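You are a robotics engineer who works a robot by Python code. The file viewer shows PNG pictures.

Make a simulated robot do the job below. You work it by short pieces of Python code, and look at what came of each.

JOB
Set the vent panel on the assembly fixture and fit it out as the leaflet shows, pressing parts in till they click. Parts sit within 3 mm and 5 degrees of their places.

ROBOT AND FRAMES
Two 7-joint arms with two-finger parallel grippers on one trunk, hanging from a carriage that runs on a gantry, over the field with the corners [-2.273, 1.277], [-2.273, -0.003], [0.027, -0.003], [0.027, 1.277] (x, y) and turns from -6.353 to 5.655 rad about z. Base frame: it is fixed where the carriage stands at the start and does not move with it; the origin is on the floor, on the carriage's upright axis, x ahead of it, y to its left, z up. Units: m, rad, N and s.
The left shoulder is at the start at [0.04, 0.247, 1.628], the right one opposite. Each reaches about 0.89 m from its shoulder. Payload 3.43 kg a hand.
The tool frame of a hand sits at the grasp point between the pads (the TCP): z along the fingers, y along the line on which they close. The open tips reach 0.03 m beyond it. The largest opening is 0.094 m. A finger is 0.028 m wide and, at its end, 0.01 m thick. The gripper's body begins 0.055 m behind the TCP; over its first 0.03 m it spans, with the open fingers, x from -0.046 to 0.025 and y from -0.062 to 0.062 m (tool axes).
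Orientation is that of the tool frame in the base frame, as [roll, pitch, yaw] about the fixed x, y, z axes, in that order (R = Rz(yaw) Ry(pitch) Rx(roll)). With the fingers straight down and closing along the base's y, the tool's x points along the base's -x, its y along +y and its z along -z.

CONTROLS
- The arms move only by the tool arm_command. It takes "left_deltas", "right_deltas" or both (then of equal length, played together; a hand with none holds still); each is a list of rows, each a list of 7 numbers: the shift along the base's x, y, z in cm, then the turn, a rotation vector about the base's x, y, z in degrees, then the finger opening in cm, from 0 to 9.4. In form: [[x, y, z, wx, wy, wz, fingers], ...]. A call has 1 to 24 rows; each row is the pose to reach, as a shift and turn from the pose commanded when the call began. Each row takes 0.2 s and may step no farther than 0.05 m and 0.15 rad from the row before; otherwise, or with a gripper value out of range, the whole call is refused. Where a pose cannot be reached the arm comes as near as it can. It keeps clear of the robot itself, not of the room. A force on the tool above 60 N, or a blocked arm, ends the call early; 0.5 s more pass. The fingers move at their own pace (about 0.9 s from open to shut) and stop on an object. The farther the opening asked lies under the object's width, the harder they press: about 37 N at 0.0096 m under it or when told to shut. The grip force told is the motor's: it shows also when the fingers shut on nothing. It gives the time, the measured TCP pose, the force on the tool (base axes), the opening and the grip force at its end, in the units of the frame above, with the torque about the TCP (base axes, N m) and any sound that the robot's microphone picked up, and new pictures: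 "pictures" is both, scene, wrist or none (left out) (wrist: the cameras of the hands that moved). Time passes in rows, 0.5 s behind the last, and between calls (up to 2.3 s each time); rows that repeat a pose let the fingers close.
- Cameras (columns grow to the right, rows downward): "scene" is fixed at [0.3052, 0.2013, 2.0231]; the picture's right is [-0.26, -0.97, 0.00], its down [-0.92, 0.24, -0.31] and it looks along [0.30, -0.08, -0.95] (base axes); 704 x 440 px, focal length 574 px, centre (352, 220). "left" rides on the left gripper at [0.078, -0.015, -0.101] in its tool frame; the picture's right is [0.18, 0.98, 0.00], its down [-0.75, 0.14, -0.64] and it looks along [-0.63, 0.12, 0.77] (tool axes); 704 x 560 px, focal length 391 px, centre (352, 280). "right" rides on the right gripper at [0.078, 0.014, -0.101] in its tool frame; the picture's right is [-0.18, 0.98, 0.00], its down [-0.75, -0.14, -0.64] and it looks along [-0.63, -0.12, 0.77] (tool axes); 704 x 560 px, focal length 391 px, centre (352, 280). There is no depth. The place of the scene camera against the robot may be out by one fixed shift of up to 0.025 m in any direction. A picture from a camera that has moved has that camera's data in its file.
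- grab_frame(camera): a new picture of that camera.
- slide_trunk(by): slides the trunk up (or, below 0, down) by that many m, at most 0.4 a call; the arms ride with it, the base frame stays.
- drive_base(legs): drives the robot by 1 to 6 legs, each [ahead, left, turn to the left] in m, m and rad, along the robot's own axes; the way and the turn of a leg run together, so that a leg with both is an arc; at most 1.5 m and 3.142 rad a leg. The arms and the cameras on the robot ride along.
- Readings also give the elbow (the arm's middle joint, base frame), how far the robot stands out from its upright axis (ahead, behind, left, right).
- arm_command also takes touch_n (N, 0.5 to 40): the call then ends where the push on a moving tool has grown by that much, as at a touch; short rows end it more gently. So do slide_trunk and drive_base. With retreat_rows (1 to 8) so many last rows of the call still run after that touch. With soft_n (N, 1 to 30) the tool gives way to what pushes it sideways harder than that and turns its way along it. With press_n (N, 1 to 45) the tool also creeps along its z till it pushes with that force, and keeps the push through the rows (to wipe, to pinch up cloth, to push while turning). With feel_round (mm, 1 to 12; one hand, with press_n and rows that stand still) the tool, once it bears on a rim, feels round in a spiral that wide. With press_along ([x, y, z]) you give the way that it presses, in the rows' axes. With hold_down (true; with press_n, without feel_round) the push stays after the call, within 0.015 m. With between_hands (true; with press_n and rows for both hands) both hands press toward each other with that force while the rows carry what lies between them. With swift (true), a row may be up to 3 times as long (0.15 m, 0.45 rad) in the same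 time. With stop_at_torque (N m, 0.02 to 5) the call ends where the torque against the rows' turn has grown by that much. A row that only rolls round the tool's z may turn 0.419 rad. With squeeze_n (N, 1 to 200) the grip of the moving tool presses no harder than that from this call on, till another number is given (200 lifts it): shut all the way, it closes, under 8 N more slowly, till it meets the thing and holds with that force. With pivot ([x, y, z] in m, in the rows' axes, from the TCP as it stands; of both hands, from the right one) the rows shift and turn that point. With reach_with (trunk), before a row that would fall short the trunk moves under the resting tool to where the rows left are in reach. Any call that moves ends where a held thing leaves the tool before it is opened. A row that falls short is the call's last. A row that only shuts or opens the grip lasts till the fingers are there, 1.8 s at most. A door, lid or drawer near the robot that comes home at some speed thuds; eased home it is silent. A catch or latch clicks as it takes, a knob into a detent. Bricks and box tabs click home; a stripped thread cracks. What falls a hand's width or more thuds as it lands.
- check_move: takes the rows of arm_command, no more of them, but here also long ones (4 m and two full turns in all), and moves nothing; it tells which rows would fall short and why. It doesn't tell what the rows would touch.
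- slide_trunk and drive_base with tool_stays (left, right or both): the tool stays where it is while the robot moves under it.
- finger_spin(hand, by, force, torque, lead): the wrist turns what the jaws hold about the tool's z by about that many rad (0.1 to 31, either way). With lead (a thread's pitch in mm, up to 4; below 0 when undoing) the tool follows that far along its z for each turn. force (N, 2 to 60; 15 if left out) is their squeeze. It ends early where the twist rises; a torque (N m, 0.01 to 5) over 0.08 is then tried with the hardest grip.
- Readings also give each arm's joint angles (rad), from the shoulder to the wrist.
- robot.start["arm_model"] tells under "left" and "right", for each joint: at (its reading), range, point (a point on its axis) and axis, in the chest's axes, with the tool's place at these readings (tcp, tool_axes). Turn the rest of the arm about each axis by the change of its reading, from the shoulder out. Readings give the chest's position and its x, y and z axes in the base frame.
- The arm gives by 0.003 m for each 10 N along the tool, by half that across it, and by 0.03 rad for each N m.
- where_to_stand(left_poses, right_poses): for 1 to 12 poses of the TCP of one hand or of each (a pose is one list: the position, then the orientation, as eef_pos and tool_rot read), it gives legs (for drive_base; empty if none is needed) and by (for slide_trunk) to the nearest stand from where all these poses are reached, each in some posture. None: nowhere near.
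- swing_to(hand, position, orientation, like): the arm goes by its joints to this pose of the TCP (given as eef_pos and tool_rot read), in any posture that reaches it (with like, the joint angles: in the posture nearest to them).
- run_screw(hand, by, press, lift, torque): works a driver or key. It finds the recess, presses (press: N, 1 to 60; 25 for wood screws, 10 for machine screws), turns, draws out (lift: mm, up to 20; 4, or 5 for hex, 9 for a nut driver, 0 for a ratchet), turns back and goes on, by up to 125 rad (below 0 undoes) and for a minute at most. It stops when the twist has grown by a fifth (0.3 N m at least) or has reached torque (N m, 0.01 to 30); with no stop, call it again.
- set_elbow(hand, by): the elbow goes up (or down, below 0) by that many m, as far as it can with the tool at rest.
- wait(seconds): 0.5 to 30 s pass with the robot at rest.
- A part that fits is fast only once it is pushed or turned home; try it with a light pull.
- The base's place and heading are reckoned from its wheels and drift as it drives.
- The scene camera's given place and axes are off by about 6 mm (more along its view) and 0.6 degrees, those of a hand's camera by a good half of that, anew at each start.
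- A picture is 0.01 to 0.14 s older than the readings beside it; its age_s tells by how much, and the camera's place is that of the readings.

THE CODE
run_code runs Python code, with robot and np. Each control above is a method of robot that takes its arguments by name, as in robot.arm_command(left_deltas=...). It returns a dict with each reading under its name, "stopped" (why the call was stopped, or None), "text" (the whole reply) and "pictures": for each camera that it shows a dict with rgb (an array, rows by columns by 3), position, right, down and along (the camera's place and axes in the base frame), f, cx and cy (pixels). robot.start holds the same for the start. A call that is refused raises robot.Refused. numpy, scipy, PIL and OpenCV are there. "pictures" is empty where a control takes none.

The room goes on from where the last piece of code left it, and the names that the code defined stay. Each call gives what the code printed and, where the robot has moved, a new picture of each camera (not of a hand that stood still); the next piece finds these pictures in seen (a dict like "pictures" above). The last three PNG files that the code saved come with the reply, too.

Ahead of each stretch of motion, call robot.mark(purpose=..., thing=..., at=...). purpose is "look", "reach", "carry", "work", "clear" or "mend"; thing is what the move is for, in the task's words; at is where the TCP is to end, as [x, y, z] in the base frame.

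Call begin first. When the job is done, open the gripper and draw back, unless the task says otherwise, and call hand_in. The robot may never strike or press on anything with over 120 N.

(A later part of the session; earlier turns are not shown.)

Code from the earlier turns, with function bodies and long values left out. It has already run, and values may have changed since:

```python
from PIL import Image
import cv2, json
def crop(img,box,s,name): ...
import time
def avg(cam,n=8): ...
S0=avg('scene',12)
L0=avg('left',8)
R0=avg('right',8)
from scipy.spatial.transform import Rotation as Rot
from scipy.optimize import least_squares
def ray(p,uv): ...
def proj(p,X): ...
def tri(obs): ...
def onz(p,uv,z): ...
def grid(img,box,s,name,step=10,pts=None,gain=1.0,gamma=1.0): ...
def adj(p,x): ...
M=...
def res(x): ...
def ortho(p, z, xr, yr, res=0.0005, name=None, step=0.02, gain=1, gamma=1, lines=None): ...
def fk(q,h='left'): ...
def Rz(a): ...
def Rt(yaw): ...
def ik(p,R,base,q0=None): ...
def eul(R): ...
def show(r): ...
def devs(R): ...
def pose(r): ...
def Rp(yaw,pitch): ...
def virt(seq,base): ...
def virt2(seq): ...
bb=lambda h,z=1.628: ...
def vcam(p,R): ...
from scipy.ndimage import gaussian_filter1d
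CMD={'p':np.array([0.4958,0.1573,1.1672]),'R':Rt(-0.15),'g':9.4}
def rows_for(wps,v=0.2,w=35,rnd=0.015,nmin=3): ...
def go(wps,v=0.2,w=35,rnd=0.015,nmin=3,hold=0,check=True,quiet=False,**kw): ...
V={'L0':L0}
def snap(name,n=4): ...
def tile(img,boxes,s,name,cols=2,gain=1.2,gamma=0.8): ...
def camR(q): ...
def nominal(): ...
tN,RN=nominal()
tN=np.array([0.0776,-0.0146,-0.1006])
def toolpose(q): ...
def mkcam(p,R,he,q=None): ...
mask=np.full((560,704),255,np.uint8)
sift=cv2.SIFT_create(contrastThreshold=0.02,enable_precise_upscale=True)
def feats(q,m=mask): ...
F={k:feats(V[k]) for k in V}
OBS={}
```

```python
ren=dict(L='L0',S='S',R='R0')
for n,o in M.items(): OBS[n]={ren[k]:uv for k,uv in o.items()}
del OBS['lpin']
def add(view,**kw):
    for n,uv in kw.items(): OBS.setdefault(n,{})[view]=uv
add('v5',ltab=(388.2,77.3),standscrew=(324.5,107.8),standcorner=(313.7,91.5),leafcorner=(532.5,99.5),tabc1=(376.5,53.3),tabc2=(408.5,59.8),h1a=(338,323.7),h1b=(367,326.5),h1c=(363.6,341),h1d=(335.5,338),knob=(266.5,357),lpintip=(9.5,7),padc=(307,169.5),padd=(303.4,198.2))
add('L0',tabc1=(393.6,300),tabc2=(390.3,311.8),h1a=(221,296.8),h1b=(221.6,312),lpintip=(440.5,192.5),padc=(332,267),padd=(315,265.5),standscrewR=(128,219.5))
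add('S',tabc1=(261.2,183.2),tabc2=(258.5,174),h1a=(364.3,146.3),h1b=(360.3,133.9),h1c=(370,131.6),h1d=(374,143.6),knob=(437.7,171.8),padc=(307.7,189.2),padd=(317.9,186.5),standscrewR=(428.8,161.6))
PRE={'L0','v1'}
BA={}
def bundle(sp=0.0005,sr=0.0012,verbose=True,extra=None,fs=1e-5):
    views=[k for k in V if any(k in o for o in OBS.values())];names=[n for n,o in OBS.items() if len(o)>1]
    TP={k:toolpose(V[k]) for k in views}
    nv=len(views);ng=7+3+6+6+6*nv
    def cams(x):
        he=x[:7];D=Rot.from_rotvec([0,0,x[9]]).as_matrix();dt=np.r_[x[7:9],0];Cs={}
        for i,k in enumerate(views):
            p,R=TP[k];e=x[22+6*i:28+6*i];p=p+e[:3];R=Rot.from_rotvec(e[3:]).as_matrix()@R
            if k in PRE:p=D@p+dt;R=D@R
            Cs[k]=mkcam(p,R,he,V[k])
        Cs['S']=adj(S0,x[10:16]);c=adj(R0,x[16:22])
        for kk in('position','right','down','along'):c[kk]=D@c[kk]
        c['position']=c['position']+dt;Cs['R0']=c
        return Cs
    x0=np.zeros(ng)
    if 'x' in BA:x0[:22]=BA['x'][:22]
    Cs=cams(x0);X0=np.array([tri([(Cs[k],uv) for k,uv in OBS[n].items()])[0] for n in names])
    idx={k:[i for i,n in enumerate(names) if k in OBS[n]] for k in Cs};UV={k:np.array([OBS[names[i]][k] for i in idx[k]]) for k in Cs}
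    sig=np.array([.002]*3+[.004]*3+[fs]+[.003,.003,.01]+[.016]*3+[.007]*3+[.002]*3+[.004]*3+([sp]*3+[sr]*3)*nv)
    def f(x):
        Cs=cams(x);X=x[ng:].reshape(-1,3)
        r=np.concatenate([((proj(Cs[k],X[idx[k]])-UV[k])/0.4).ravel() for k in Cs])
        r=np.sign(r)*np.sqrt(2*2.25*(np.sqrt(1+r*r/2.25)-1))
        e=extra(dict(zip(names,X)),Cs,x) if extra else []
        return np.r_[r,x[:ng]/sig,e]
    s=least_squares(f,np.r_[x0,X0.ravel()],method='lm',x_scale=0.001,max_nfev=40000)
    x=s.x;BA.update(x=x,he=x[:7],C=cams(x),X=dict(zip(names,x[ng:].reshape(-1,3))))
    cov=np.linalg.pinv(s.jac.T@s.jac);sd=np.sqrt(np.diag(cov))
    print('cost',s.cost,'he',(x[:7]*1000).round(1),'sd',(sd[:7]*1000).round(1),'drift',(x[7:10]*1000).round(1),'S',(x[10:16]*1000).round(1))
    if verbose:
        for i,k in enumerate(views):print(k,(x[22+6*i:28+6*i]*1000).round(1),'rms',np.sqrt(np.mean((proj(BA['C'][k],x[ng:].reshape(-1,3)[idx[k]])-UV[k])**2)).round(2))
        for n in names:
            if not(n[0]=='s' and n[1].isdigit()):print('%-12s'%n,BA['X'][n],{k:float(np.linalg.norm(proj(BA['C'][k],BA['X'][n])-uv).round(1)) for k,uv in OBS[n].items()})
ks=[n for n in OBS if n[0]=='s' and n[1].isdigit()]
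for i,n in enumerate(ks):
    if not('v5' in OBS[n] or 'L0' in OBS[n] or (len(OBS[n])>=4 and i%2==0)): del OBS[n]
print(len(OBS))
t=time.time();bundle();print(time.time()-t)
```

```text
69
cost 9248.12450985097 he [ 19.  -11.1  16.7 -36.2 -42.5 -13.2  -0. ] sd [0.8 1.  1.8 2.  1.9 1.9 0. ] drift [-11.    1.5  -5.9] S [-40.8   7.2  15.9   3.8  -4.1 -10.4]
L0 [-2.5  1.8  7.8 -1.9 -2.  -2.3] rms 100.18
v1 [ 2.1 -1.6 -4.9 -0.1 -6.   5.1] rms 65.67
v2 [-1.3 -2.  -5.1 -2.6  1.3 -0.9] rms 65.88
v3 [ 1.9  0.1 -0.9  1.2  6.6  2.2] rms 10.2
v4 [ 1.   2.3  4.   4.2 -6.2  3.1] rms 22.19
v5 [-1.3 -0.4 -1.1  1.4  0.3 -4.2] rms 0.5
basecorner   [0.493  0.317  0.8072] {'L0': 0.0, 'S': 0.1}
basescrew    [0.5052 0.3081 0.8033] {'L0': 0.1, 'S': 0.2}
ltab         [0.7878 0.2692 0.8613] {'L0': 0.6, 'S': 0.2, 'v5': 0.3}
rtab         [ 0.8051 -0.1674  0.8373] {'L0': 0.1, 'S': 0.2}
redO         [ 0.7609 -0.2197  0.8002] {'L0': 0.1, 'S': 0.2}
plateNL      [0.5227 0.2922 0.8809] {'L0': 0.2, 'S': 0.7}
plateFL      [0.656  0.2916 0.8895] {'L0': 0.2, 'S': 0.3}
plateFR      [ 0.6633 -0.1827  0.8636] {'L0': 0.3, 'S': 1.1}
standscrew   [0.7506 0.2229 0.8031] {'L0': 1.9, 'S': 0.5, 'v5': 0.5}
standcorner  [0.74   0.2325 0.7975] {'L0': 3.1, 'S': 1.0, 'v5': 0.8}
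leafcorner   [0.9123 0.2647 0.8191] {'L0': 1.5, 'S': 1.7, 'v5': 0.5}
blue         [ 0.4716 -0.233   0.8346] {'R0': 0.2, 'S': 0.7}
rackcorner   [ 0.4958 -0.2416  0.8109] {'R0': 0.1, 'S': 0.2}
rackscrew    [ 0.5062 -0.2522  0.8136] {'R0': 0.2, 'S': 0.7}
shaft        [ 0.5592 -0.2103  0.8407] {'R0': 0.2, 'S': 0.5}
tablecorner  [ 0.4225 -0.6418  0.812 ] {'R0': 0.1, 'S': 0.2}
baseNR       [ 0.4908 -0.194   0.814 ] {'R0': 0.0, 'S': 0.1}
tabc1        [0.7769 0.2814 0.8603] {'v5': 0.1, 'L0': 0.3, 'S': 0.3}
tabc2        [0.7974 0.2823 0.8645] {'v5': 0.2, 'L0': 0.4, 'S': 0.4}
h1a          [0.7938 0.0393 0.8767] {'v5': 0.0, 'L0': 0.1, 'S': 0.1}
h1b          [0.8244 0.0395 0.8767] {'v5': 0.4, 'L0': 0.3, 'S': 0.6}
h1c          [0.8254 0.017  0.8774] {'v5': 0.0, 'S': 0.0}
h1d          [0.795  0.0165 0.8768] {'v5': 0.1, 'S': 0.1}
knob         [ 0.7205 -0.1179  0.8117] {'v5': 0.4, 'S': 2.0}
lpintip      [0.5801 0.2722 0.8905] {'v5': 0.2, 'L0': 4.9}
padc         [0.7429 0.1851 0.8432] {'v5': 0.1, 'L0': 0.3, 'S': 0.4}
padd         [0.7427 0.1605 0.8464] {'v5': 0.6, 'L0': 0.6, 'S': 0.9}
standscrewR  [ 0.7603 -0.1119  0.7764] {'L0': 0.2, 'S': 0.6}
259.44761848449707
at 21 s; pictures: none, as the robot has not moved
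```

```python
isS=lambda n:n[0]=='s' and n[1].isdigit()
for n in list(OBS):
    if isS(n):
        OBS[n].pop('L0',None)
        if len(OBS[n])<2: del OBS[n]
import scipy.sparse as sps
def bundle(sp=0.0005,sr=0.0012,verbose=True,extra=None,fs=1e-5,only=None):
    views=[k for k in V if any(k in o and len(o)>1 for o in OBS.values())];names=[n for n,o in OBS.items() if len(o)>1]
    TP={k:toolpose(V[k]) for k in views}
    nv=len(views);ng=22+6*nv
    def cams(x):
        he=x[:7];D=Rot.from_rotvec([0,0,x[9]]).as_matrix();dt=np.r_[x[7:9],0];Cs={}
        E=x[22:ng].reshape(-1,6);RE=Rot.from_rotvec(E[:,3:]).as_matrix()
        for i,k in enumerate(views):
            p,R=TP[k];p=p+E[i,:3];R=RE[i]@R
            if k in PRE:p=D@p+dt;R=D@R
            Cs[k]=mkcam(p,R,he,V[k])
        Cs['S']=adj(S0,x[10:16]);c=adj(R0,x[16:22])
        for kk in('position','right','down','along'):c[kk]=D@c[kk]
        c['position']=c['position']+dt;Cs['R0']=c
        return Cs
    g=np.zeros(ng);g[10:16]=[-0.0129,0.0064,-0.0035,0,0.0072,-0.0092]
    Cs=cams(g);X=np.array([tri([(Cs[k],uv) for k,uv in OBS[n].items()])[0] for n in names])
    idx={k:np.array([i for i,n in enumerate(names) if k in OBS[n]]) for k in Cs};UV={k:np.array([OBS[names[i]][k] for i in idx[k]]) for k in Cs}
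    pid=np.concatenate([np.repeat(idx[k],2) for k in Cs])
    sig=np.array([.002]*3+[.004]*3+[fs]+[.003,.003,.01]+[.016]*3+[.007]*3+[.002]*3+[.004]*3+([sp]*3+[sr]*3)*nv)
    rp=lambda Cs,X:np.concatenate([((proj(Cs[k],X[idx[k]])-UV[k])/0.4).ravel() for k in Cs])
    ex=lambda Cs,X,g:np.array(extra(dict(zip(names,X)),Cs,g) if extra else [])
    for it in range(10):
        Cs=cams(g);r=rp(Cs,X);e=ex(Cs,X,g);w=(1+r*r/2.25)**(-0.5 if it>2 else -0.25)
        J=np.zeros((len(r),ng+X.size));Je=np.zeros((len(e),ng+X.size));h=1e-6
        for j in range(ng):
            g2=g.copy();g2[j]+=h;C2=cams(g2);J[:,j]=(rp(C2,X)-r)/h
            if extra and j<7:Je[:,j]=(ex(C2,X,g2)-e)/h
        for a in range(3):
            X2=X.copy();X2[:,a]+=h;J[np.arange(len(r)),ng+3*pid+a]=(rp(Cs,X2)-r)/h
            if extra:
                for i,n in enumerate(names):
                    if not isS(n):
                        X2=X.copy();X2[i,a]+=h;Je[:,ng+3*i+a]=(ex(Cs,X2,g)-e)/h
        Jw=sps.csr_matrix(J*w[:,None]);Hh=(Jw.T@Jw).toarray()+Je.T@Je;b=Jw.T@(r*w)+Je.T@e
        Hh[np.arange(ng),np.arange(ng)]+=1/sig**2;b[:ng]+=g/sig**2;Hh+=np.eye(len(b))*10
        d=-np.linalg.solve(Hh,b);g=g+d[:ng];X=X+d[ng:].reshape(-1,3)
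    x=g;BA.update(x=x,he=x[:7],C=cams(x),X=dict(zip(names,X)));sd=np.sqrt(np.diag(np.linalg.inv(Hh)))
    print('prior',((g/sig)**2).sum().round(1),'/',ng,'he',(x[:7]*1000).round(1),'sd',(sd[:7]*1000).round(1),'drift',(x[7:10]*1000).round(1),'S',(x[10:16]*1000).round(1))
    if verbose:
        for i,k in enumerate(views):print(k,(x[22+6*i:28+6*i]*1000).round(1),'n',len(idx[k]),'med',np.median(np.linalg.norm(proj(BA['C'][k],X[idx[k]])-UV[k],axis=1)).round(2))
        for i,n in enumerate(names):
            if not isS(n) and (only is None or any(k in OBS[n] for k in only)):print('%-12s'%n,BA['X'][n],{k:float(np.linalg.norm(proj(BA['C'][k],BA['X'][n])-uv).round(1)) for k,uv in OBS[n].items()})
t=time.time();bundle();print(time.time()-t)
```

```text
prior 15.7 / 58 he [ 0.2 -1.5  0.6 -0.  -1.3 -6.7  0. ] sd [0.9 0.9 1.8 2.  2.1 2.  0. ] drift [ 0.1 -1.   1. ] S [ -6.5   7.4 -11.1  -3.8  10.6  -7.7]
L0 [-0.1  0.   0.1  0.  -0.   0.1] n 19 med 0.09
v1 [ 0.  -0.  -0.2 -0.6  0.1  0. ] n 24 med 0.14
v2 [-0.  -0.   0.2  0.1 -0.2  0.6] n 23 med 0.12
v3 [-0.1  0.4 -0.3  0.7  0.7  0. ] n 26 med 0.12
v4 [ 0.3 -0.3  0.3 -0.2 -0.6 -0.3] n 38 med 0.1
v5 [-0.1  0.  -0.  -0.1  0.1  0.3] n 29 med 0.09
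basecorner   [0.5021 0.3052 0.8174] {'L0': 0.0, 'S': 0.0}
basescrew    [0.5141 0.2966 0.8126] {'L0': 0.1, 'S': 0.3}
ltab         [0.7893 0.2596 0.8624] {'L0': 0.1, 'S': 0.1, 'v5': 0.0}
rtab         [ 0.7992 -0.1573  0.8599] {'L0': 0.0, 'S': 0.1}
redO         [ 0.7542 -0.2063  0.8306] {'L0': 0.0, 'S': 0.0}
plateNL      [0.5317 0.2808 0.8961] {'L0': 0.1, 'S': 0.2}
plateFL      [0.66   0.2811 0.8979] {'L0': 0.0, 'S': 0.1}
plateFR      [ 0.6629 -0.168   0.8951] {'L0': 0.0, 'S': 0.1}
standscrew   [0.7487 0.2159 0.81  ] {'L0': 0.1, 'S': 0.7, 'v5': 0.2}
standcorner  [0.7378 0.2259 0.8055] {'L0': 0.4, 'S': 0.4, 'v5': 0.1}
leafcorner   [0.9207 0.2552 0.8057] {'L0': 0.1, 'S': 0.4, 'v5': 0.1}
blue         [ 0.4842 -0.2308  0.8354] {'R0': 0.1, 'S': 0.3}
rackcorner   [ 0.508  -0.2394  0.8121] {'R0': 0.0, 'S': 0.1}
rackscrew    [ 0.5184 -0.2499  0.8147] {'R0': 0.1, 'S': 0.8}
shaft        [ 0.5707 -0.2082  0.8419] {'R0': 0.1, 'S': 0.2}
tablecorner  [ 0.4398 -0.6401  0.8049] {'R0': 0.1, 'S': 0.2}
baseNR       [ 0.5027 -0.1924  0.8159] {'R0': 0.1, 'S': 0.2}
tabc1        [0.7782 0.272  0.8612] {'v5': 0.0, 'L0': 0.1, 'S': 0.2}
tabc2        [0.7999 0.2727 0.8632] {'v5': 0.0, 'L0': 0.1, 'S': 0.2}
h1a          [0.7927 0.0392 0.8876] {'v5': 0.1, 'L0': 0.1, 'S': 0.3}
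h1b          [0.8224 0.0393 0.8864] {'v5': 0.2, 'L0': 0.1, 'S': 0.4}
h1c          [0.8235 0.0171 0.886 ] {'v5': 0.0, 'S': 0.1}
h1d          [0.7939 0.0165 0.8864] {'v5': 0.1, 'S': 0.2}
knob         [ 0.7191 -0.1135  0.8194] {'v5': 0.0, 'S': 0.0}
lpintip      [0.5822 0.2641 0.9121] {'v5': 0.0, 'L0': 0.1}
padc         [0.7422 0.1781 0.8532] {'v5': 0.1, 'L0': 0.3, 'S': 0.2}
padd         [0.742  0.1548 0.8564] {'v5': 1.7, 'L0': 0.1, 'S': 0.6}
standscrewR  [ 0.7544 -0.1065  0.802 ] {'L0': 0.1, 'S': 0.1}
0.21747779846191406
at 21 s; pictures: none, as the robot has not moved
```

```python
def tiles(img,cs,h,s,name,cols=3,gain=1,gamma=0.7,pts=None,step=5):
    ts=[]
    for c in cs:
        im=img if len(c)==2 else c[2]
        b=(int(c[0])-h,int(c[1])-h,int(c[0])+h,int(c[1])+h);grid(im,b,s,'/tmp/t.bmp',step=step,gain=gain,gamma=gamma,pts=pts if len(c)<4 else c[3]);ts.append(Image.open('/tmp/t.bmp').copy())
    w=ts[0].width+4;O=Image.new('RGB',(w*cols,w*(-(-len(ts)//cols))))
    for i,t in enumerate(ts):O.paste(t,(w*(i%cols),w*(i//cols)))
    O.save(name)
G=np.mean([V[k]['rgb'] for k in V],0)
tiles(G,[(121,397),(247,409),(517,437),(616,447)],25,10,'a.png',cols=2,gamma=0.55)
tiles(V['L0']['rgb'],[(215,180),(495,228),(222,240),(468,275),(215,180,V['v5']['rgb']),(495,228,V['v5']['rgb']),(222,240,V['v5']['rgb']),(468,275,V['v5']['rgb'])],20,9.5,'b.png',cols=4)
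ortho(BA['C']['v5'],0.8865,(0.72,0.88),(-0.05,0.29),0.00025,'c.png',step=0.01*2,gamma=0.7);
```

```text
at 21 s; pictures: a.png, b.png, c.png
```

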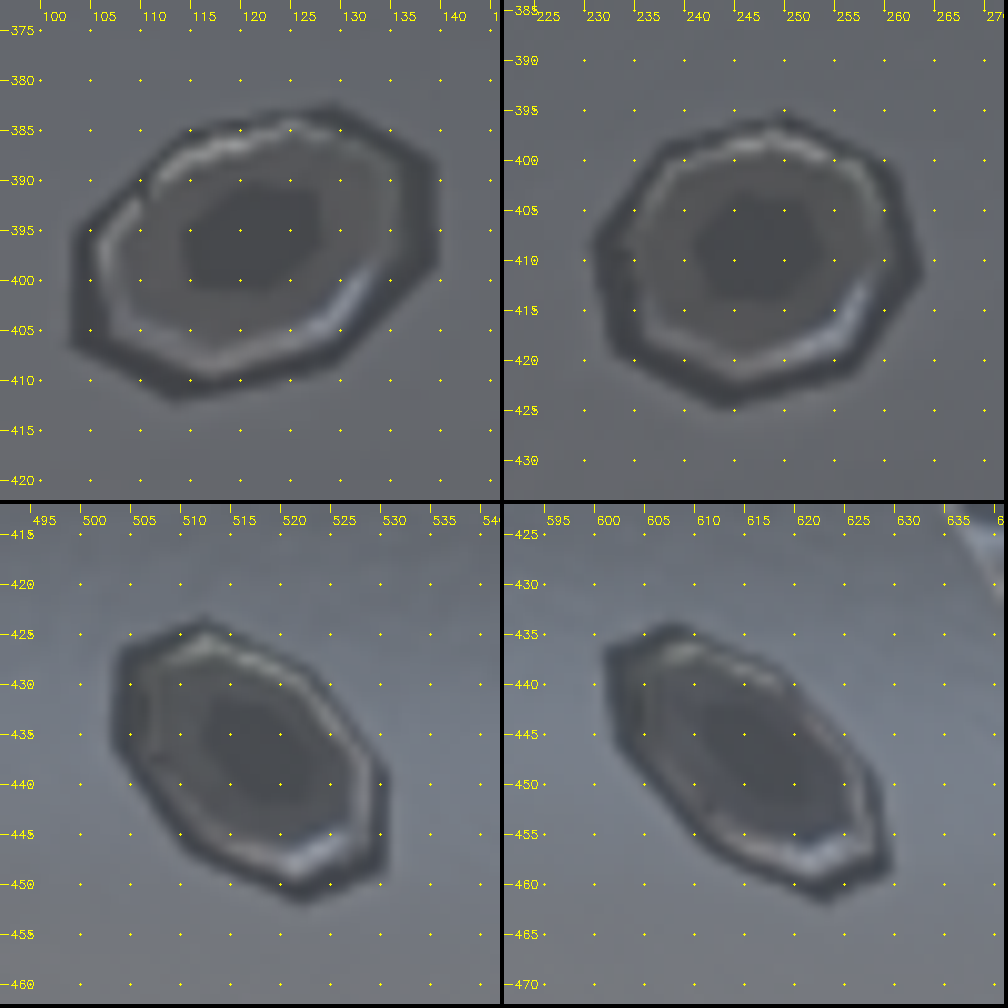

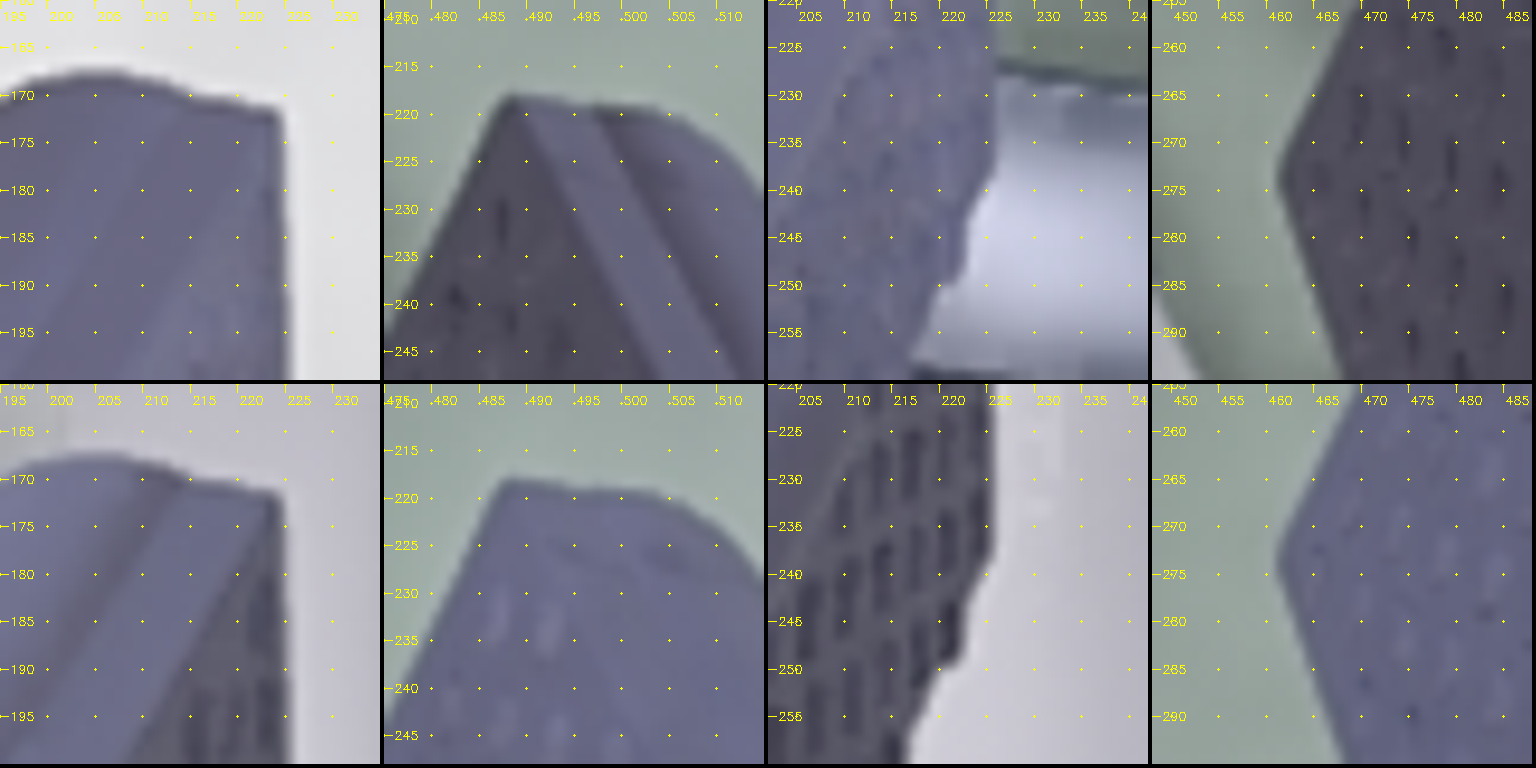

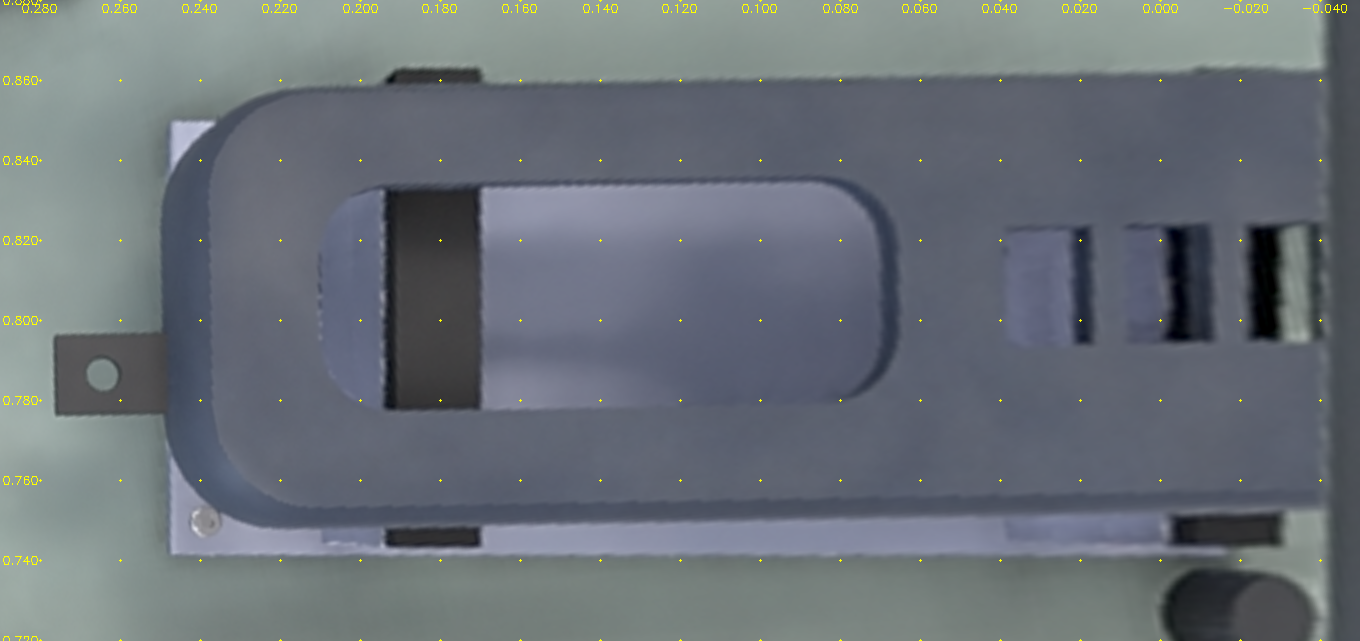

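```python
def ony(c,uv,y,ax=1):
    o,d=ray(c,uv);return o+d*(y-o[ax])/d[ax]
FING=[((224.6,171.3),-0.047),((487.3,217.8),0.047),((226,238.5),-0.047),((461,273.7),0.047)]
SCR=[(121.3,395.9),(247,408.8),(517.7,436.5),(616.5,446.7)]
def selfview(he):
    c=mkcam(np.zeros(3),np.eye(3),he)
    return np.array([ony(c,uv,0.03,2) for uv,y in FING]),np.array([ony(c,uv,0.025,0) for uv in SCR])
for he in (np.zeros(7),BA['he']):
    a,b=selfview(he);print((a*1000).round(1),(b*1000).round(1),sep='\n')
def extra1(X,Cs,g):
    a,b=selfview(g[:7]);a=a*1000;b=b*1000
    return [(a[0,1]+a[1,1])/0.4,(a[2,1]+a[3,1])/0.4,(a[0,0]-a[1,0])/0.3,(a[2,0]-a[3,0])/0.6,a[:,0].mean()/0.4,(a[1,1]-a[0,1]+a[3,1]-a[2,1]-188)/1.0,
      (b[0,1]+b[3,1])/0.3,(b[1,1]+b[2,1])/0.3,(b[0,2]-b[3,2])/0.1]
bundle(extra=extra1,only=['v5'])
a,b=selfview(BA['he']);print((a*1000).round(1),(b*1000).round(1),sep='\n')
```

```text
[[ 11.1 -48.   30. ]
 [ 10.4  50.9  30. ]
 [-17.9 -48.   30. ]
 [-17.8  51.   30. ]]
[[ 25.  -37.5 -69.1]
 [ 25.  -20.2 -69.2]
 [ 25.   21.8 -69.2]
 [ 25.   39.  -69.3]]
[[ 11.2 -48.8  30. ]
 [ 11.1  49.6  30. ]
 [-17.7 -48.7  30. ]
 [-16.9  49.9  30. ]]
[[ 25.  -38.6 -68.6]
 [ 25.  -21.3 -68.5]
 [ 25.   21.  -68.4]
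 [ 25.   38.5 -68.4]]
prior 22.8 / 58 he [ 0.2 -1.3  5.5 -0.9  0.5 -5.3 -0. ] sd [0.5 0.2 0.5 1.1 1.7 1.5 0. ] drift [ 0.  -0.6  0.5] S [ -6.8   8.6 -12.9  -4.2  11.2  -9.2]
L0 [-0.1 -0.   0.2 -0.2 -0.4  0.1] n 19 med 0.11
v1 [ 0.   0.  -0.2 -0.6  0.2  0.1] n 24 med 0.15
v2 [-0.  -0.1  0.2  0.1 -0.2  0.5] n 23 med 0.12
v3 [-0.2  0.5 -0.4  0.9  0.8  0.2] n 26 med 0.12
v4 [ 0.1 -0.4  0.2 -0.3 -0.3 -0.5] n 38 med 0.1
v5 [ 0.1  0.  -0.  -0.  -0.2  0.4] n 29 med 0.1
ltab         [0.7902 0.2598 0.8559] {'L0': 0.1, 'S': 0.1, 'v5': 0.0}
standscrew   [0.7494 0.2161 0.8033] {'L0': 0.1, 'S': 0.7, 'v5': 0.2}
standcorner  [0.7384 0.2261 0.7987] {'L0': 0.4, 'S': 0.5, 'v5': 0.1}
leafcorner   [0.9226 0.2552 0.7983] {'L0': 0.1, 'S': 0.4, 'v5': 0.1}
tabc1        [0.779  0.2723 0.8548] {'v5': 0.0, 'L0': 0.1, 'S': 0.3}
tabc2        [0.8008 0.273  0.8567] {'v5': 0.0, 'L0': 0.1, 'S': 0.2}
h1a          [0.7932 0.0386 0.8812] {'v5': 0.1, 'L0': 0.2, 'S': 0.3}
h1b          [0.823  0.0387 0.88  ] {'v5': 0.1, 'L0': 0.0, 'S': 0.5}
h1c          [0.8241 0.0164 0.8797] {'v5': 0.0, 'S': 0.1}
h1d          [0.7944 0.0159 0.8801] {'v5': 0.1, 'S': 0.1}
knob         [ 0.7192 -0.1147  0.8123] {'v5': 0.1, 'S': 0.1}
lpintip      [0.5823 0.2647 0.9063] {'v5': 0.0, 'L0': 0.1}
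padc         [0.7427 0.1781 0.8468] {'v5': 0.1, 'L0': 0.3, 'S': 0.2}
padd         [0.7425 0.1548 0.8499] {'v5': 1.8, 'L0': 0.1, 'S': 0.6}
[[ 14.  -47.4  30. ]
 [ 13.8  47.3  30. ]
 [-13.7 -47.3  30. ]
 [-13.1  47.5  30. ]]
[[ 25.  -38.6 -63.5]
 [ 25.  -21.2 -63.5]
 [ 25.   21.1 -63.5]
 [ 25.   38.6 -63.5]]
at 21 s; pictures: none, as the robot has not moved
```

```python
c0=mkcam(np.zeros(3),np.eye(3),BA['he']);print(ony(c0,(95,346),0.025,0),ony(c0,(625,405),0.025,0))
c=BA['C']['v5'];zt=0.8803
for uv in [(321,175),(298.5,350),(351.5,182),(347.3,205)]:print(onz(c,uv,zt))
for uv in [(312.5,170),(291,360)]:print(onz(c,uv,0.852))
def chk(seq):
    rows=[list((np.array(p)-CMD['p'])*100)+list(Rot.from_matrix(R@CMD['R'].T).as_rotvec(degrees=True))+[CMD['g']] for p,R in seq]
    return robot.check_move(left_deltas=rows)['text']
print(chk([((0.767,0.10,0.95),Rt(-88.6)),((0.767,0.10,0.902),Rt(-88.6)),((0.767,0.10,0.975),Rt(-88.6)),((0.555,0.104,0.975),Rt(-90)),((0.555,0.104,0.935),Rt(-90)),((0.555,0.104,0.98),Rt(-90))]))
r=go([((0.768,0.125,0.985),Rt(-88.6),5.0),((0.767,0.101,0.945),Rt(-88.6),4.5)],v=0.15)
snap('v6')
```

```text
[ 0.025  -0.0458 -0.0556] [ 0.025   0.0452 -0.055 ]
[0.7545 0.1912 0.8803]
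[ 0.7587 -0.0101  0.8803]
[0.7778 0.19   0.8803]
[0.7782 0.1704 0.8803]
[0.7472 0.181  0.852 ]
[ 0.7524 -0.0643  0.852 ]
every row is in reach
time_s: 23.7 | left_eef_pos: [0.764, 0.1031, 0.9452] | left_force: [0.0, 0.7, 0.0] | left_wrist_torque: [-0.02, -0.03, -0.02] | left_grip_width: 0.0445 | left_gripper_force: 0.0 | left_joint angles: [0.143, 0.374, 1.187, 1.166, -0.648, -1.567, -1.031] | left joints allow a turn about the tool's z of: [3.665, -6.283] | robot x, y, heading: [0.0224, 0.0039, -1.083] | chest position: [0.0237, 0.0023, 1.4685]
   rot dev (deg, about base x,y / yaw): [ -0.     0.21 -88.79]
   meas-cmd mm [-3.   2.1  0.2]
at 24 s; pictures: scene, left
```

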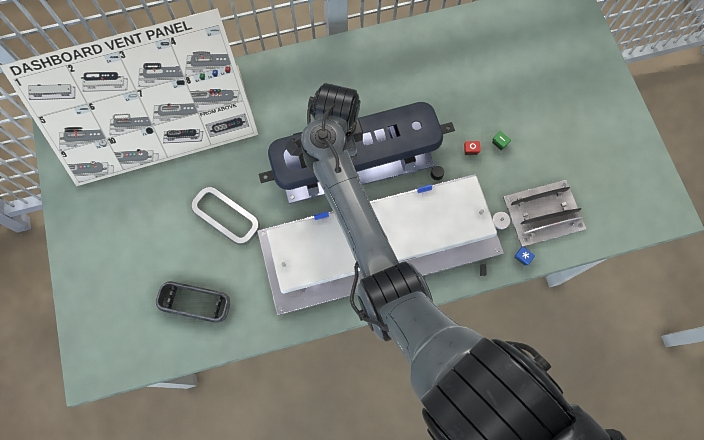

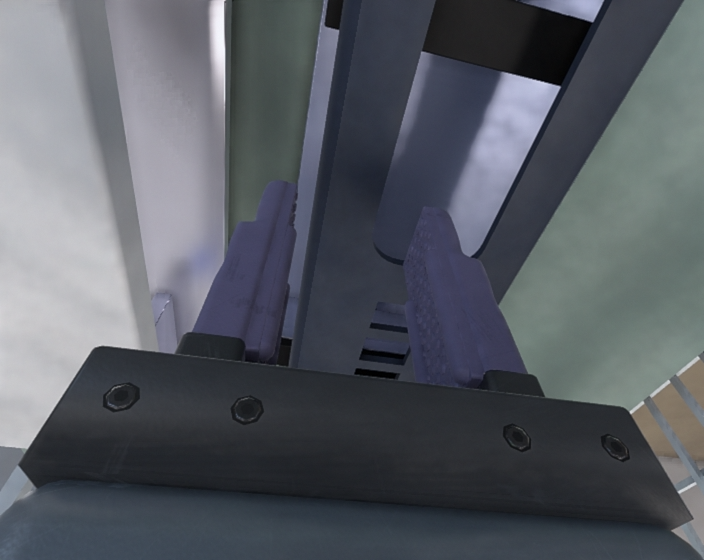

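```python
def cam(k):
    if k in BA['C']: return BA['C'][k]
    return mkcam(*toolpose(V[k]),BA['he'],V[k])
c=cam('v6');print(c['tp'],devs(c['tR']))
ortho(c,0.8803,(0.72,0.88),(-0.03,0.19),0.0002,'a.png',step=0.01*2,gamma=0.6)
grid(c['rgb'],(270,230,440,390),7,'b.png',gamma=0.55)
```

```text
[0.7653 0.1027 0.9447] [  0.0571   0.2178 -88.728 ]
at 24 s; pictures: a.png, b.png
```

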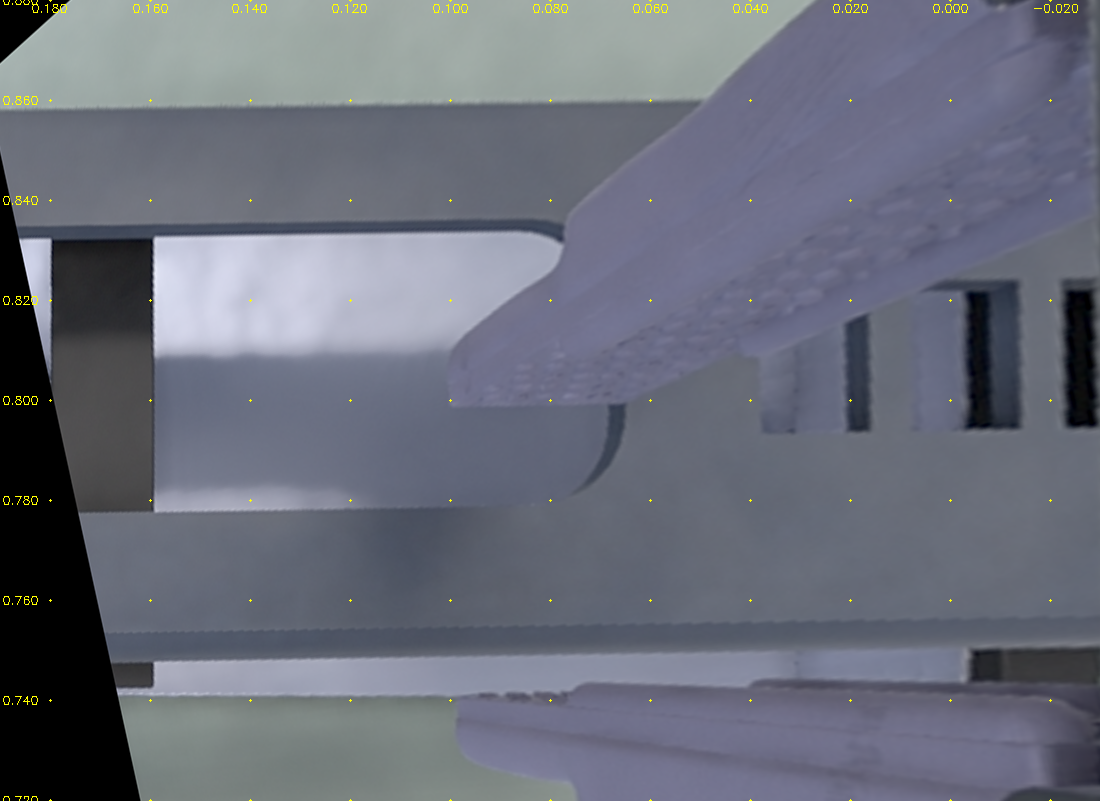

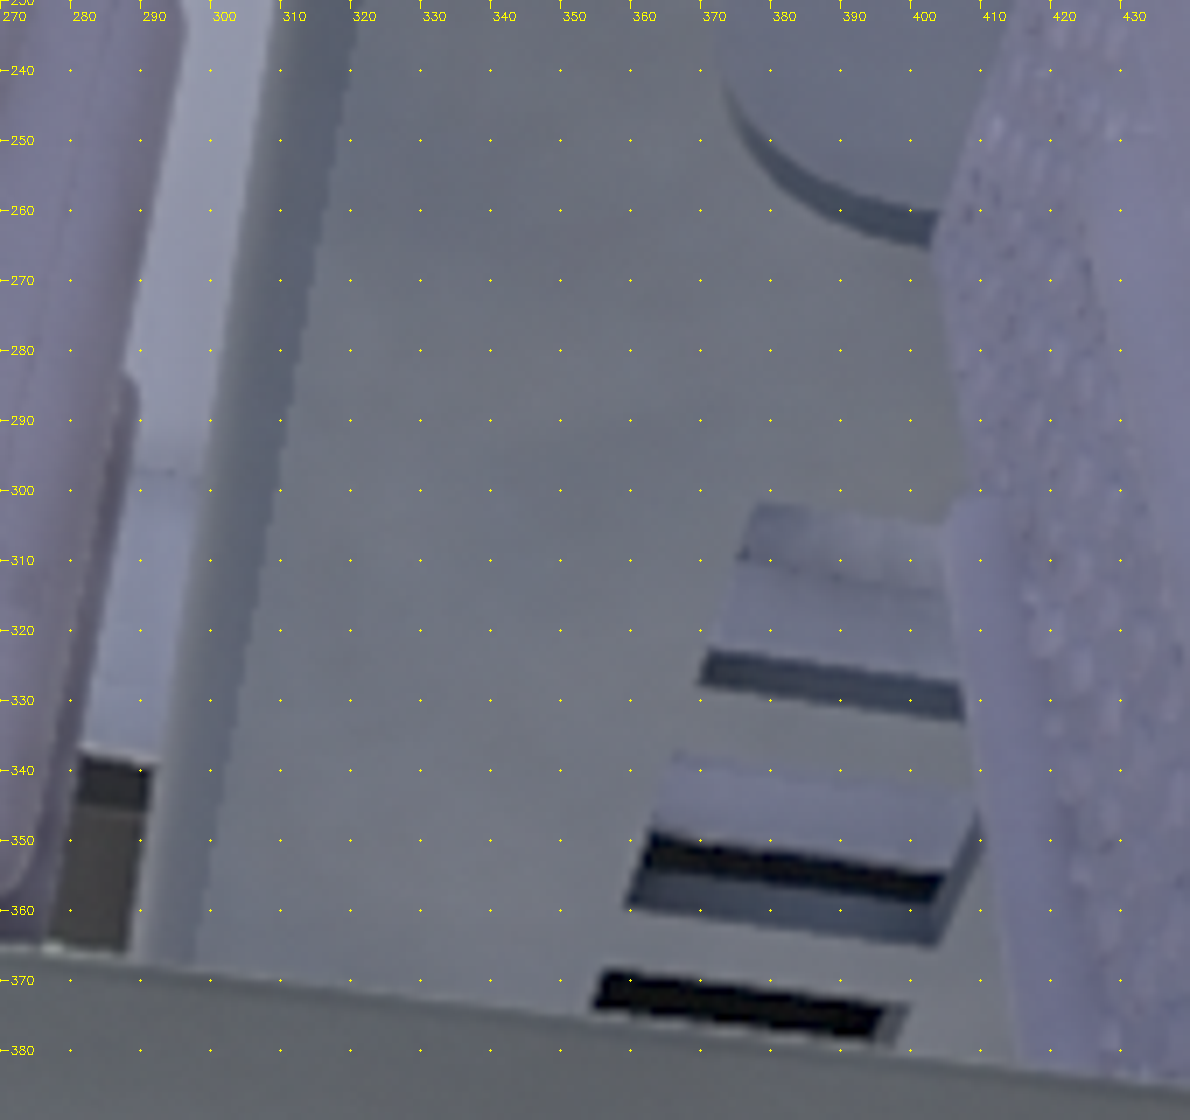

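```python
def rel(dx=0,dy=0,dz=0): return CMD['p']+np.array([dx,dy,dz])/1000
def grip(g,n=1,**kw):
    r=robot.arm_command(left_deltas=[[0,0,0,0,0,0,g]]*n,**kw);CMD['g']=g;return show(r)
go([(rel(0.8,-0.8,-42.5),None,4.0)],v=0.07)
snap('v7')
grip(0)
snap('v8')
robot.mark(purpose='carry',thing='vent panel',at=[0.555,0.106,0.94])
go([(rel(0,0,25),None,None)],v=0.05,hold=2)
snap('v9')
Image.fromarray(np.hstack([V[k]['rgb'][:400,100:650] for k in('v7','v8','v9')]).clip(0,170).__mul__(1.5).astype(np.uint8)).save('a.png')
```

```text
time_s: 25.2 | left_eef_pos: [0.7661, 0.1006, 0.9022] | left_force: [0.4, -0.7, -0.6] | left_wrist_torque: [0.0, 0.03, 0.02] | left_grip_width: 0.0403 | left_gripper_force: 0.0 | left_joint angles: [0.106, 0.417, 1.101, 1.014, -0.581, -1.41, -1.025] | left joints allow a turn about the tool's z of: [3.665, -6.283] | robot x, y, heading: [0.0224, 0.0039, -1.083] | chest position: [0.0236, 0.0023, 1.4685]
   rot dev (deg, about base x,y / yaw): [ -0.11  -0.04 -88.44]
   meas-cmd mm [-1.7  0.4 -0.3]
time_s: 26.0 | left_eef_pos: [0.766, 0.1009, 0.9025] | left_force: [-0.9, 1.3, 0.1] | left_mean force: [0.16, 0.06, 0.08] | left_wrist_torque: [-0.02, 0.16, -0.09] | left_grip_width: 0.0278 | left_gripper_force: 36.6 | left_joint angles: [0.108, 0.419, 1.101, 1.012, -0.585, -1.412, -1.026] | left joints allow a turn about the tool's z of: [3.665, -6.283] | robot x, y, heading: [0.0224, 0.0039, -1.083] | chest position: [0.0237, 0.0024, 1.4685]
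   rot dev (deg, about base x,y / yaw): [  0.05   0.21 -88.44]
time_s: 27.6 | left_eef_pos: [0.7681, 0.1036, 0.9255] | left_force: [0.0, -0.4, -2.0] | left_mean force: [0.12, -0.19, -2.29] | left_wrist_torque: [0.15, 0.1, 0.0] | left_grip_width: 0.0281 | left_gripper_force: 37.6 | left_joint angles: [0.122, 0.396, 1.147, 1.098, -0.623, -1.497, -1.018] | left joints allow a turn about the tool's z of: [3.665, -6.283] | robot x, y, heading: [0.0224, 0.0039, -1.083] | chest position: [0.0236, 0.0023, 1.4685]
   rot dev (deg, about base x,y / yaw): [  0.23   0.1  -88.38]
   meas-cmd mm [ 0.3  3.4 -2. ]
at 28 s; pictures: scene, left, a.png
```

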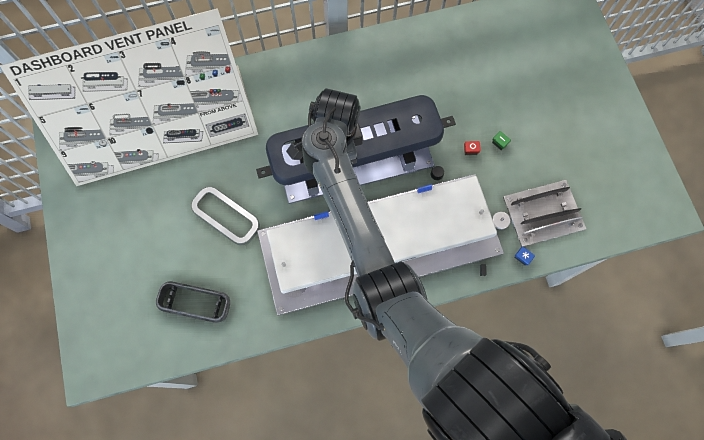

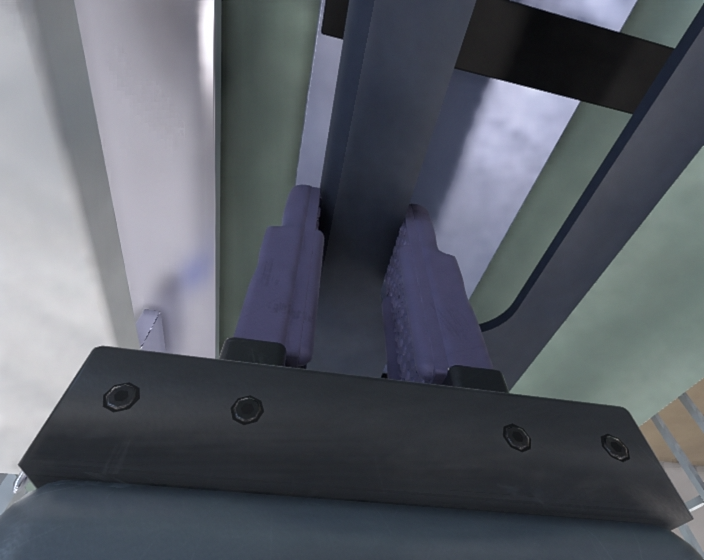

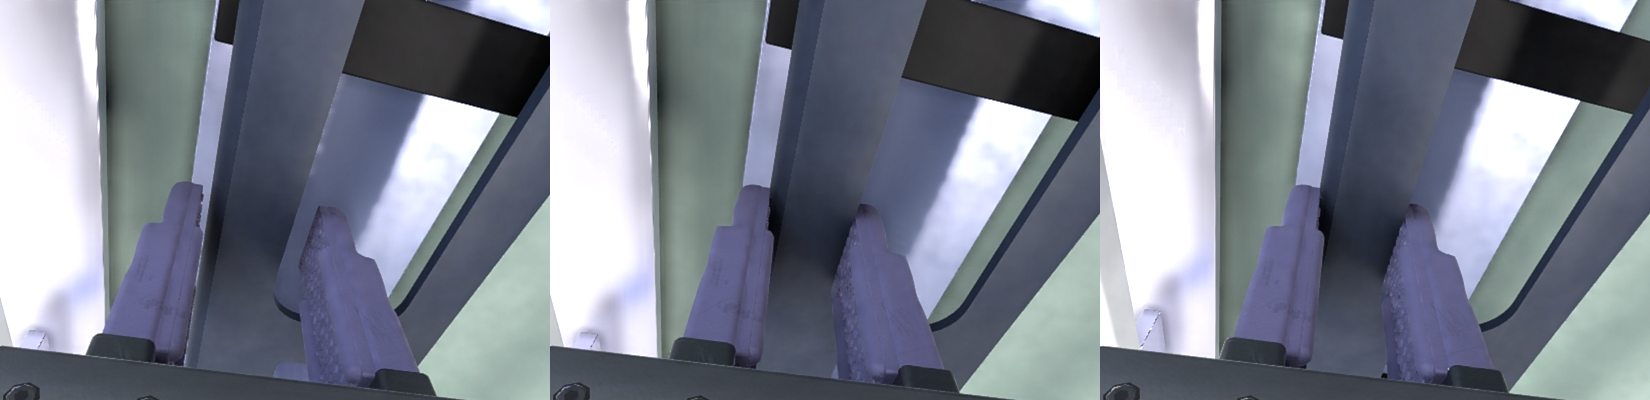

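```python
from scipy.ndimage import map_coordinates, gaussian_filter
def rrect(cx,cy,wx,wy,r,z,ns=14,nc=8,ny=None):
    ny=ny or ns*2
    a,b=wx/2-r,wy/2-r;P=[];T=[]
    for k,(sx,sy) in enumerate([(1,1),(-1,1),(-1,-1),(1,-1)]):
        for t in (np.arange(nc)+.5)/max(nc,1)*np.pi/2+k*np.pi/2:
            P.append((sx*a+r*np.cos(t),sy*b+r*np.sin(t)));T.append((-np.sin(t),np.cos(t)))
        n=ns if k%2==0 else ny
        for u in (np.arange(n)+.5)/n*2-1:
            P.append([(-u*a,wy/2),(-wx/2,-u*b),(u*a,-wy/2),(wx/2,u*b)][k]);T.append([(-1,0),(0,-1),(1,0),(0,1)][k])
    P=np.array(P)+[cx,cy];return np.c_[P,np.full(len(P),z),np.array(T),np.zeros(len(P))]
def circ(cx,cy,r,z,n=32):
    t=np.arange(n)/n*2*np.pi;return np.c_[cx+r*np.cos(t),cy+r*np.sin(t),np.full(n,z),-np.sin(t),np.cos(t),np.zeros(n)]
def seg(a,b,n=20):
    a=np.array(a,float);b=np.array(b,float);t=((np.arange(n)+.5)/n)[:,None];return np.c_[a+(b-a)*t,np.tile((b-a)/np.linalg.norm(b-a),(n,1))]
def xf(E,p,R): return np.c_[E[:,:3]@R.T+p,E[:,3:]@R.T]
def fmask(g):
    c=mkcam(np.zeros(3),np.eye(3),BA['he']);m=np.full((560,704),255,np.uint8)
    for s in(-1,1):
        for (z0,z1,t0,t1,w) in[(0.030,0.0,0.011,0.0125,.0145),(0.002,-0.045,0.0175,0.021,.015),(-0.041,-0.06,0.024,0.024,.018)]:
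            Pn=np.array([(x,s*(g/2+y),z) for x in(-w,w) for z,t in((z0,t0),(z1,t1)) for y in(-0.0003,t)])
            cv2.fillConvexPoly(m,cv2.convexHull(proj(c,Pn).round().astype(np.int32)),0)
    cv2.fillPoly(m,[np.array([(0,480),(95,345),(628,403),(704,520),(704,560),(0,560)])],0)
    return cv2.erode(m,np.ones((5,5),np.uint8))
def vmask(k): return fmask(V[k]['rd']['left_grip_width'])
def find_edges(c,E,rad,m=None,thr=1.5,pol=None):
    if 'sm' not in c: c['sm']=gaussian_filter(np.asarray(c['rgb'],float),(0.6,0.6,0))
    uv=proj(c,E[:,:3]);t=proj(c,E[:,:3]+E[:,3:6]*1e-4)-uv;t/=np.linalg.norm(t,axis=1)[:,None]+1e-12;n=np.c_[-t[:,1],t[:,0]]
    H,W=c['rgb'].shape[:2];s=np.arange(-rad-1,rad+1.01,0.25)
    ok=(uv[:,0]>3)&(uv[:,0]<W-3)&(uv[:,1]>3)&(uv[:,1]<H-3)&((E[:,:3]-c['position'])@c['along']>0.02)
    if m is not None: ok&=m[np.clip(uv[:,1],0,H-1).astype(int),np.clip(uv[:,0],0,W-1).astype(int)]>0
    pr=0
    for o in(-1.5,0,1.5):
        Q=uv[:,None]+n[:,None]*s[None,:,None]+t[:,None]*o-0.5
        pr=pr+np.stack([map_coordinates(c['sm'][...,k],[Q[...,1],Q[...,0]],order=1,mode='nearest') for k in range(3)],-1)/3
    d=gaussian_filter1d(pr,2,axis=1,order=1)*4;gm=np.linalg.norm(d,axis=2)/np.sqrt(3)
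    if pol is not None: gm=gm*((d.sum(2)*np.reshape(pol,(-1,1)))>=0)
    pk=np.zeros_like(gm);pk[:,1:-1]=gm[:,1:-1]*((gm[:,1:-1]>=gm[:,2:])&(gm[:,1:-1]>=gm[:,:-2]))
    sc=pk*np.exp(-0.5*(s/(rad*0.8))**2)*(abs(s)<=rad);i=np.clip(sc.argmax(1),1,len(s)-2);j=np.arange(len(E))
    a,b,cc=gm[j,i-1],gm[j,i],gm[j,i+1];off=s[i]+0.25*np.clip(0.5*(a-cc)/(a-2*b+cc-1e-9),-1,1)
    ok&=(b>thr)&(sc.max(1)>0)
    return uv+n*off[:,None],n,ok
def fit(model,x0,sig,views,rads=(6,4,2.5,1.5),thr=1.5,name=None,pr=True,box=None,zoom=2,gamma=0.6):
    """model(x,key,cam)->edges; views: {key:(cam,mask)}"""
    x=np.array(x0,float);x0=x.copy();sig=np.array(sig,float)
    for rad in rads:
        D={k:find_edges(c,model(x,k,c),rad if k!='S' else min(rad,2),m,thr) for k,(c,m) in views.items()}
        def f(u):
            xx=x0+u*sig
            r=np.concatenate([(((proj(c,model(xx,k,c)[:,:3])-D[k][0])*D[k][1]).sum(1))[D[k][2]] for k,(c,m) in views.items()])
            s_=max(0.35,rad/5);return np.r_[np.sign(r)*np.sqrt(np.log1p((r/s_)**2))*s_/0.6,u]
        s=least_squares(f,(x-x0)/sig,diff_step=None,max_nfev=25);x=x0+s.x*sig
    sd=np.sqrt(np.diag(np.linalg.inv(s.jac.T@s.jac)))*sig
    ims=[]
    for k,(c,m) in views.items():
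        uv=proj(c,model(x,k,c)[:,:3]);r=((uv-D[k][0])*D[k][1]).sum(1);ok=D[k][2]
        if pr:print(' ',k,'n',ok.sum(),'med|r|',np.median(abs(r[ok])).round(2),end=';')
        if name and ok.any():
            b=(box or {}).get(k) or tuple(np.r_[np.maximum(uv[ok].min(0)-12,0),np.minimum(uv[ok].max(0)+12,c['rgb'].shape[1::-1])].astype(int))
            z=min((1500 if len(views)==1 else 760)/(b[2]-b[0]),(1000 if len(views)<=2 else 620)/(b[3]-b[1]),10)
            a=(255*(np.clip(c['rgb'],0,255)/255)**gamma).astype(np.uint8);I=Image.fromarray(a).crop(b);I=np.array(I.resize((int(I.width*z),int(I.height*z)),Image.BICUBIC))
            for q,o,e in zip(uv,ok,r):
                if np.all(np.abs(q)<2000):cv2.circle(I,(int((q[0]-b[0])*z),int((q[1]-b[1])*z)),1,(0,255,0) if o and abs(e)<0.8 else((255,0,0) if o else(255,255,0)),-1)
            ims.append(Image.fromarray(I))
    if pr:print('\n x',(x*1000).round(1),'\n sd',(sd*1000).round(2))
    if ims:
        w=max(i.width for i in ims);h=max(i.height for i in ims);cols=min(2,len(ims));O=Image.new('RGB',(w*cols,h*(-(-len(ims)//cols))))
        for i,t in enumerate(ims):O.paste(t,(w*(i%cols),h*(i//cols)))
        O.save(name)
    return x
rv=lambda v:Rot.from_rotvec(v).as_matrix()
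# shape: ventW,ventL,ventR, topW,topL,topR,topcx,topcy, holeW,holeL,h1y,pitch, dialy,dialr, tabx,tabLy,tabRy,tabz,tabr
def panelE(s,tabs=True):
    E=[rrect(0,0,s[0],s[1],s[2],0,10,8,40),rrect(s[6],s[7],s[3],s[4],s[5],0,12,8,70)]
    E+=[rrect(0,s[10]-i*s[11],s[8],s[9],0.002,0,8,0,6) for i in range(3)]+[circ(0,s[12],s[13],0,20)]
    if tabs:E+=[circ(s[14],s[15],s[18],s[17],16),circ(s[14],s[16],s[18],s[17],16)]
    return np.vstack(E)
s0=[.056,.145,.018,.1055,.372,.026,0,-.086,.0297,.0225,-.1105,.0302,-.224,.0112,-.0135,.122,-.298,-.0255,.0045]
mS=np.full((440,704),255,np.uint8)
views={k:(cam(k),vmask(k)) for k in('v5','v6','L0')};views['S']=(BA['C']['S'],mS)
xp=fit(lambda x,k,c:xf(panelE(x[6:]),x[:3],rv(x[3:6])),[.8065,.1378,.8803,0,0,.0235]+s0,[.003]*3+[.002,.002,.01]+[.002]*19,views,name='a.png')
```

```text
v5 n 345 med|r| 0.28;  v6 n 176 med|r| 0.23;  L0 n 282 med|r| 0.72;  S n 460 med|r| 0.13;
 x [ 805.9  137.7  880.1   -2.9    2.8   17.4   54.4  145.1   18.1  106.5  372.    27.9    1.2  -86.4   28.8   21.7 -110.4   30.3 -222.7    9.5  -13.5  122.4
 -295.1  -24.4    4. ] 
 sd [0.07 0.11 0.13 1.12 1.79 0.59 0.11 0.24 0.45 0.12 0.43 0.49 0.07 0.22 0.24 0.17 0.17 0.12 0.47 0.34 0.24 0.2  0.69 0.63 0.11]
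at 28 s; pictures: a.png
```

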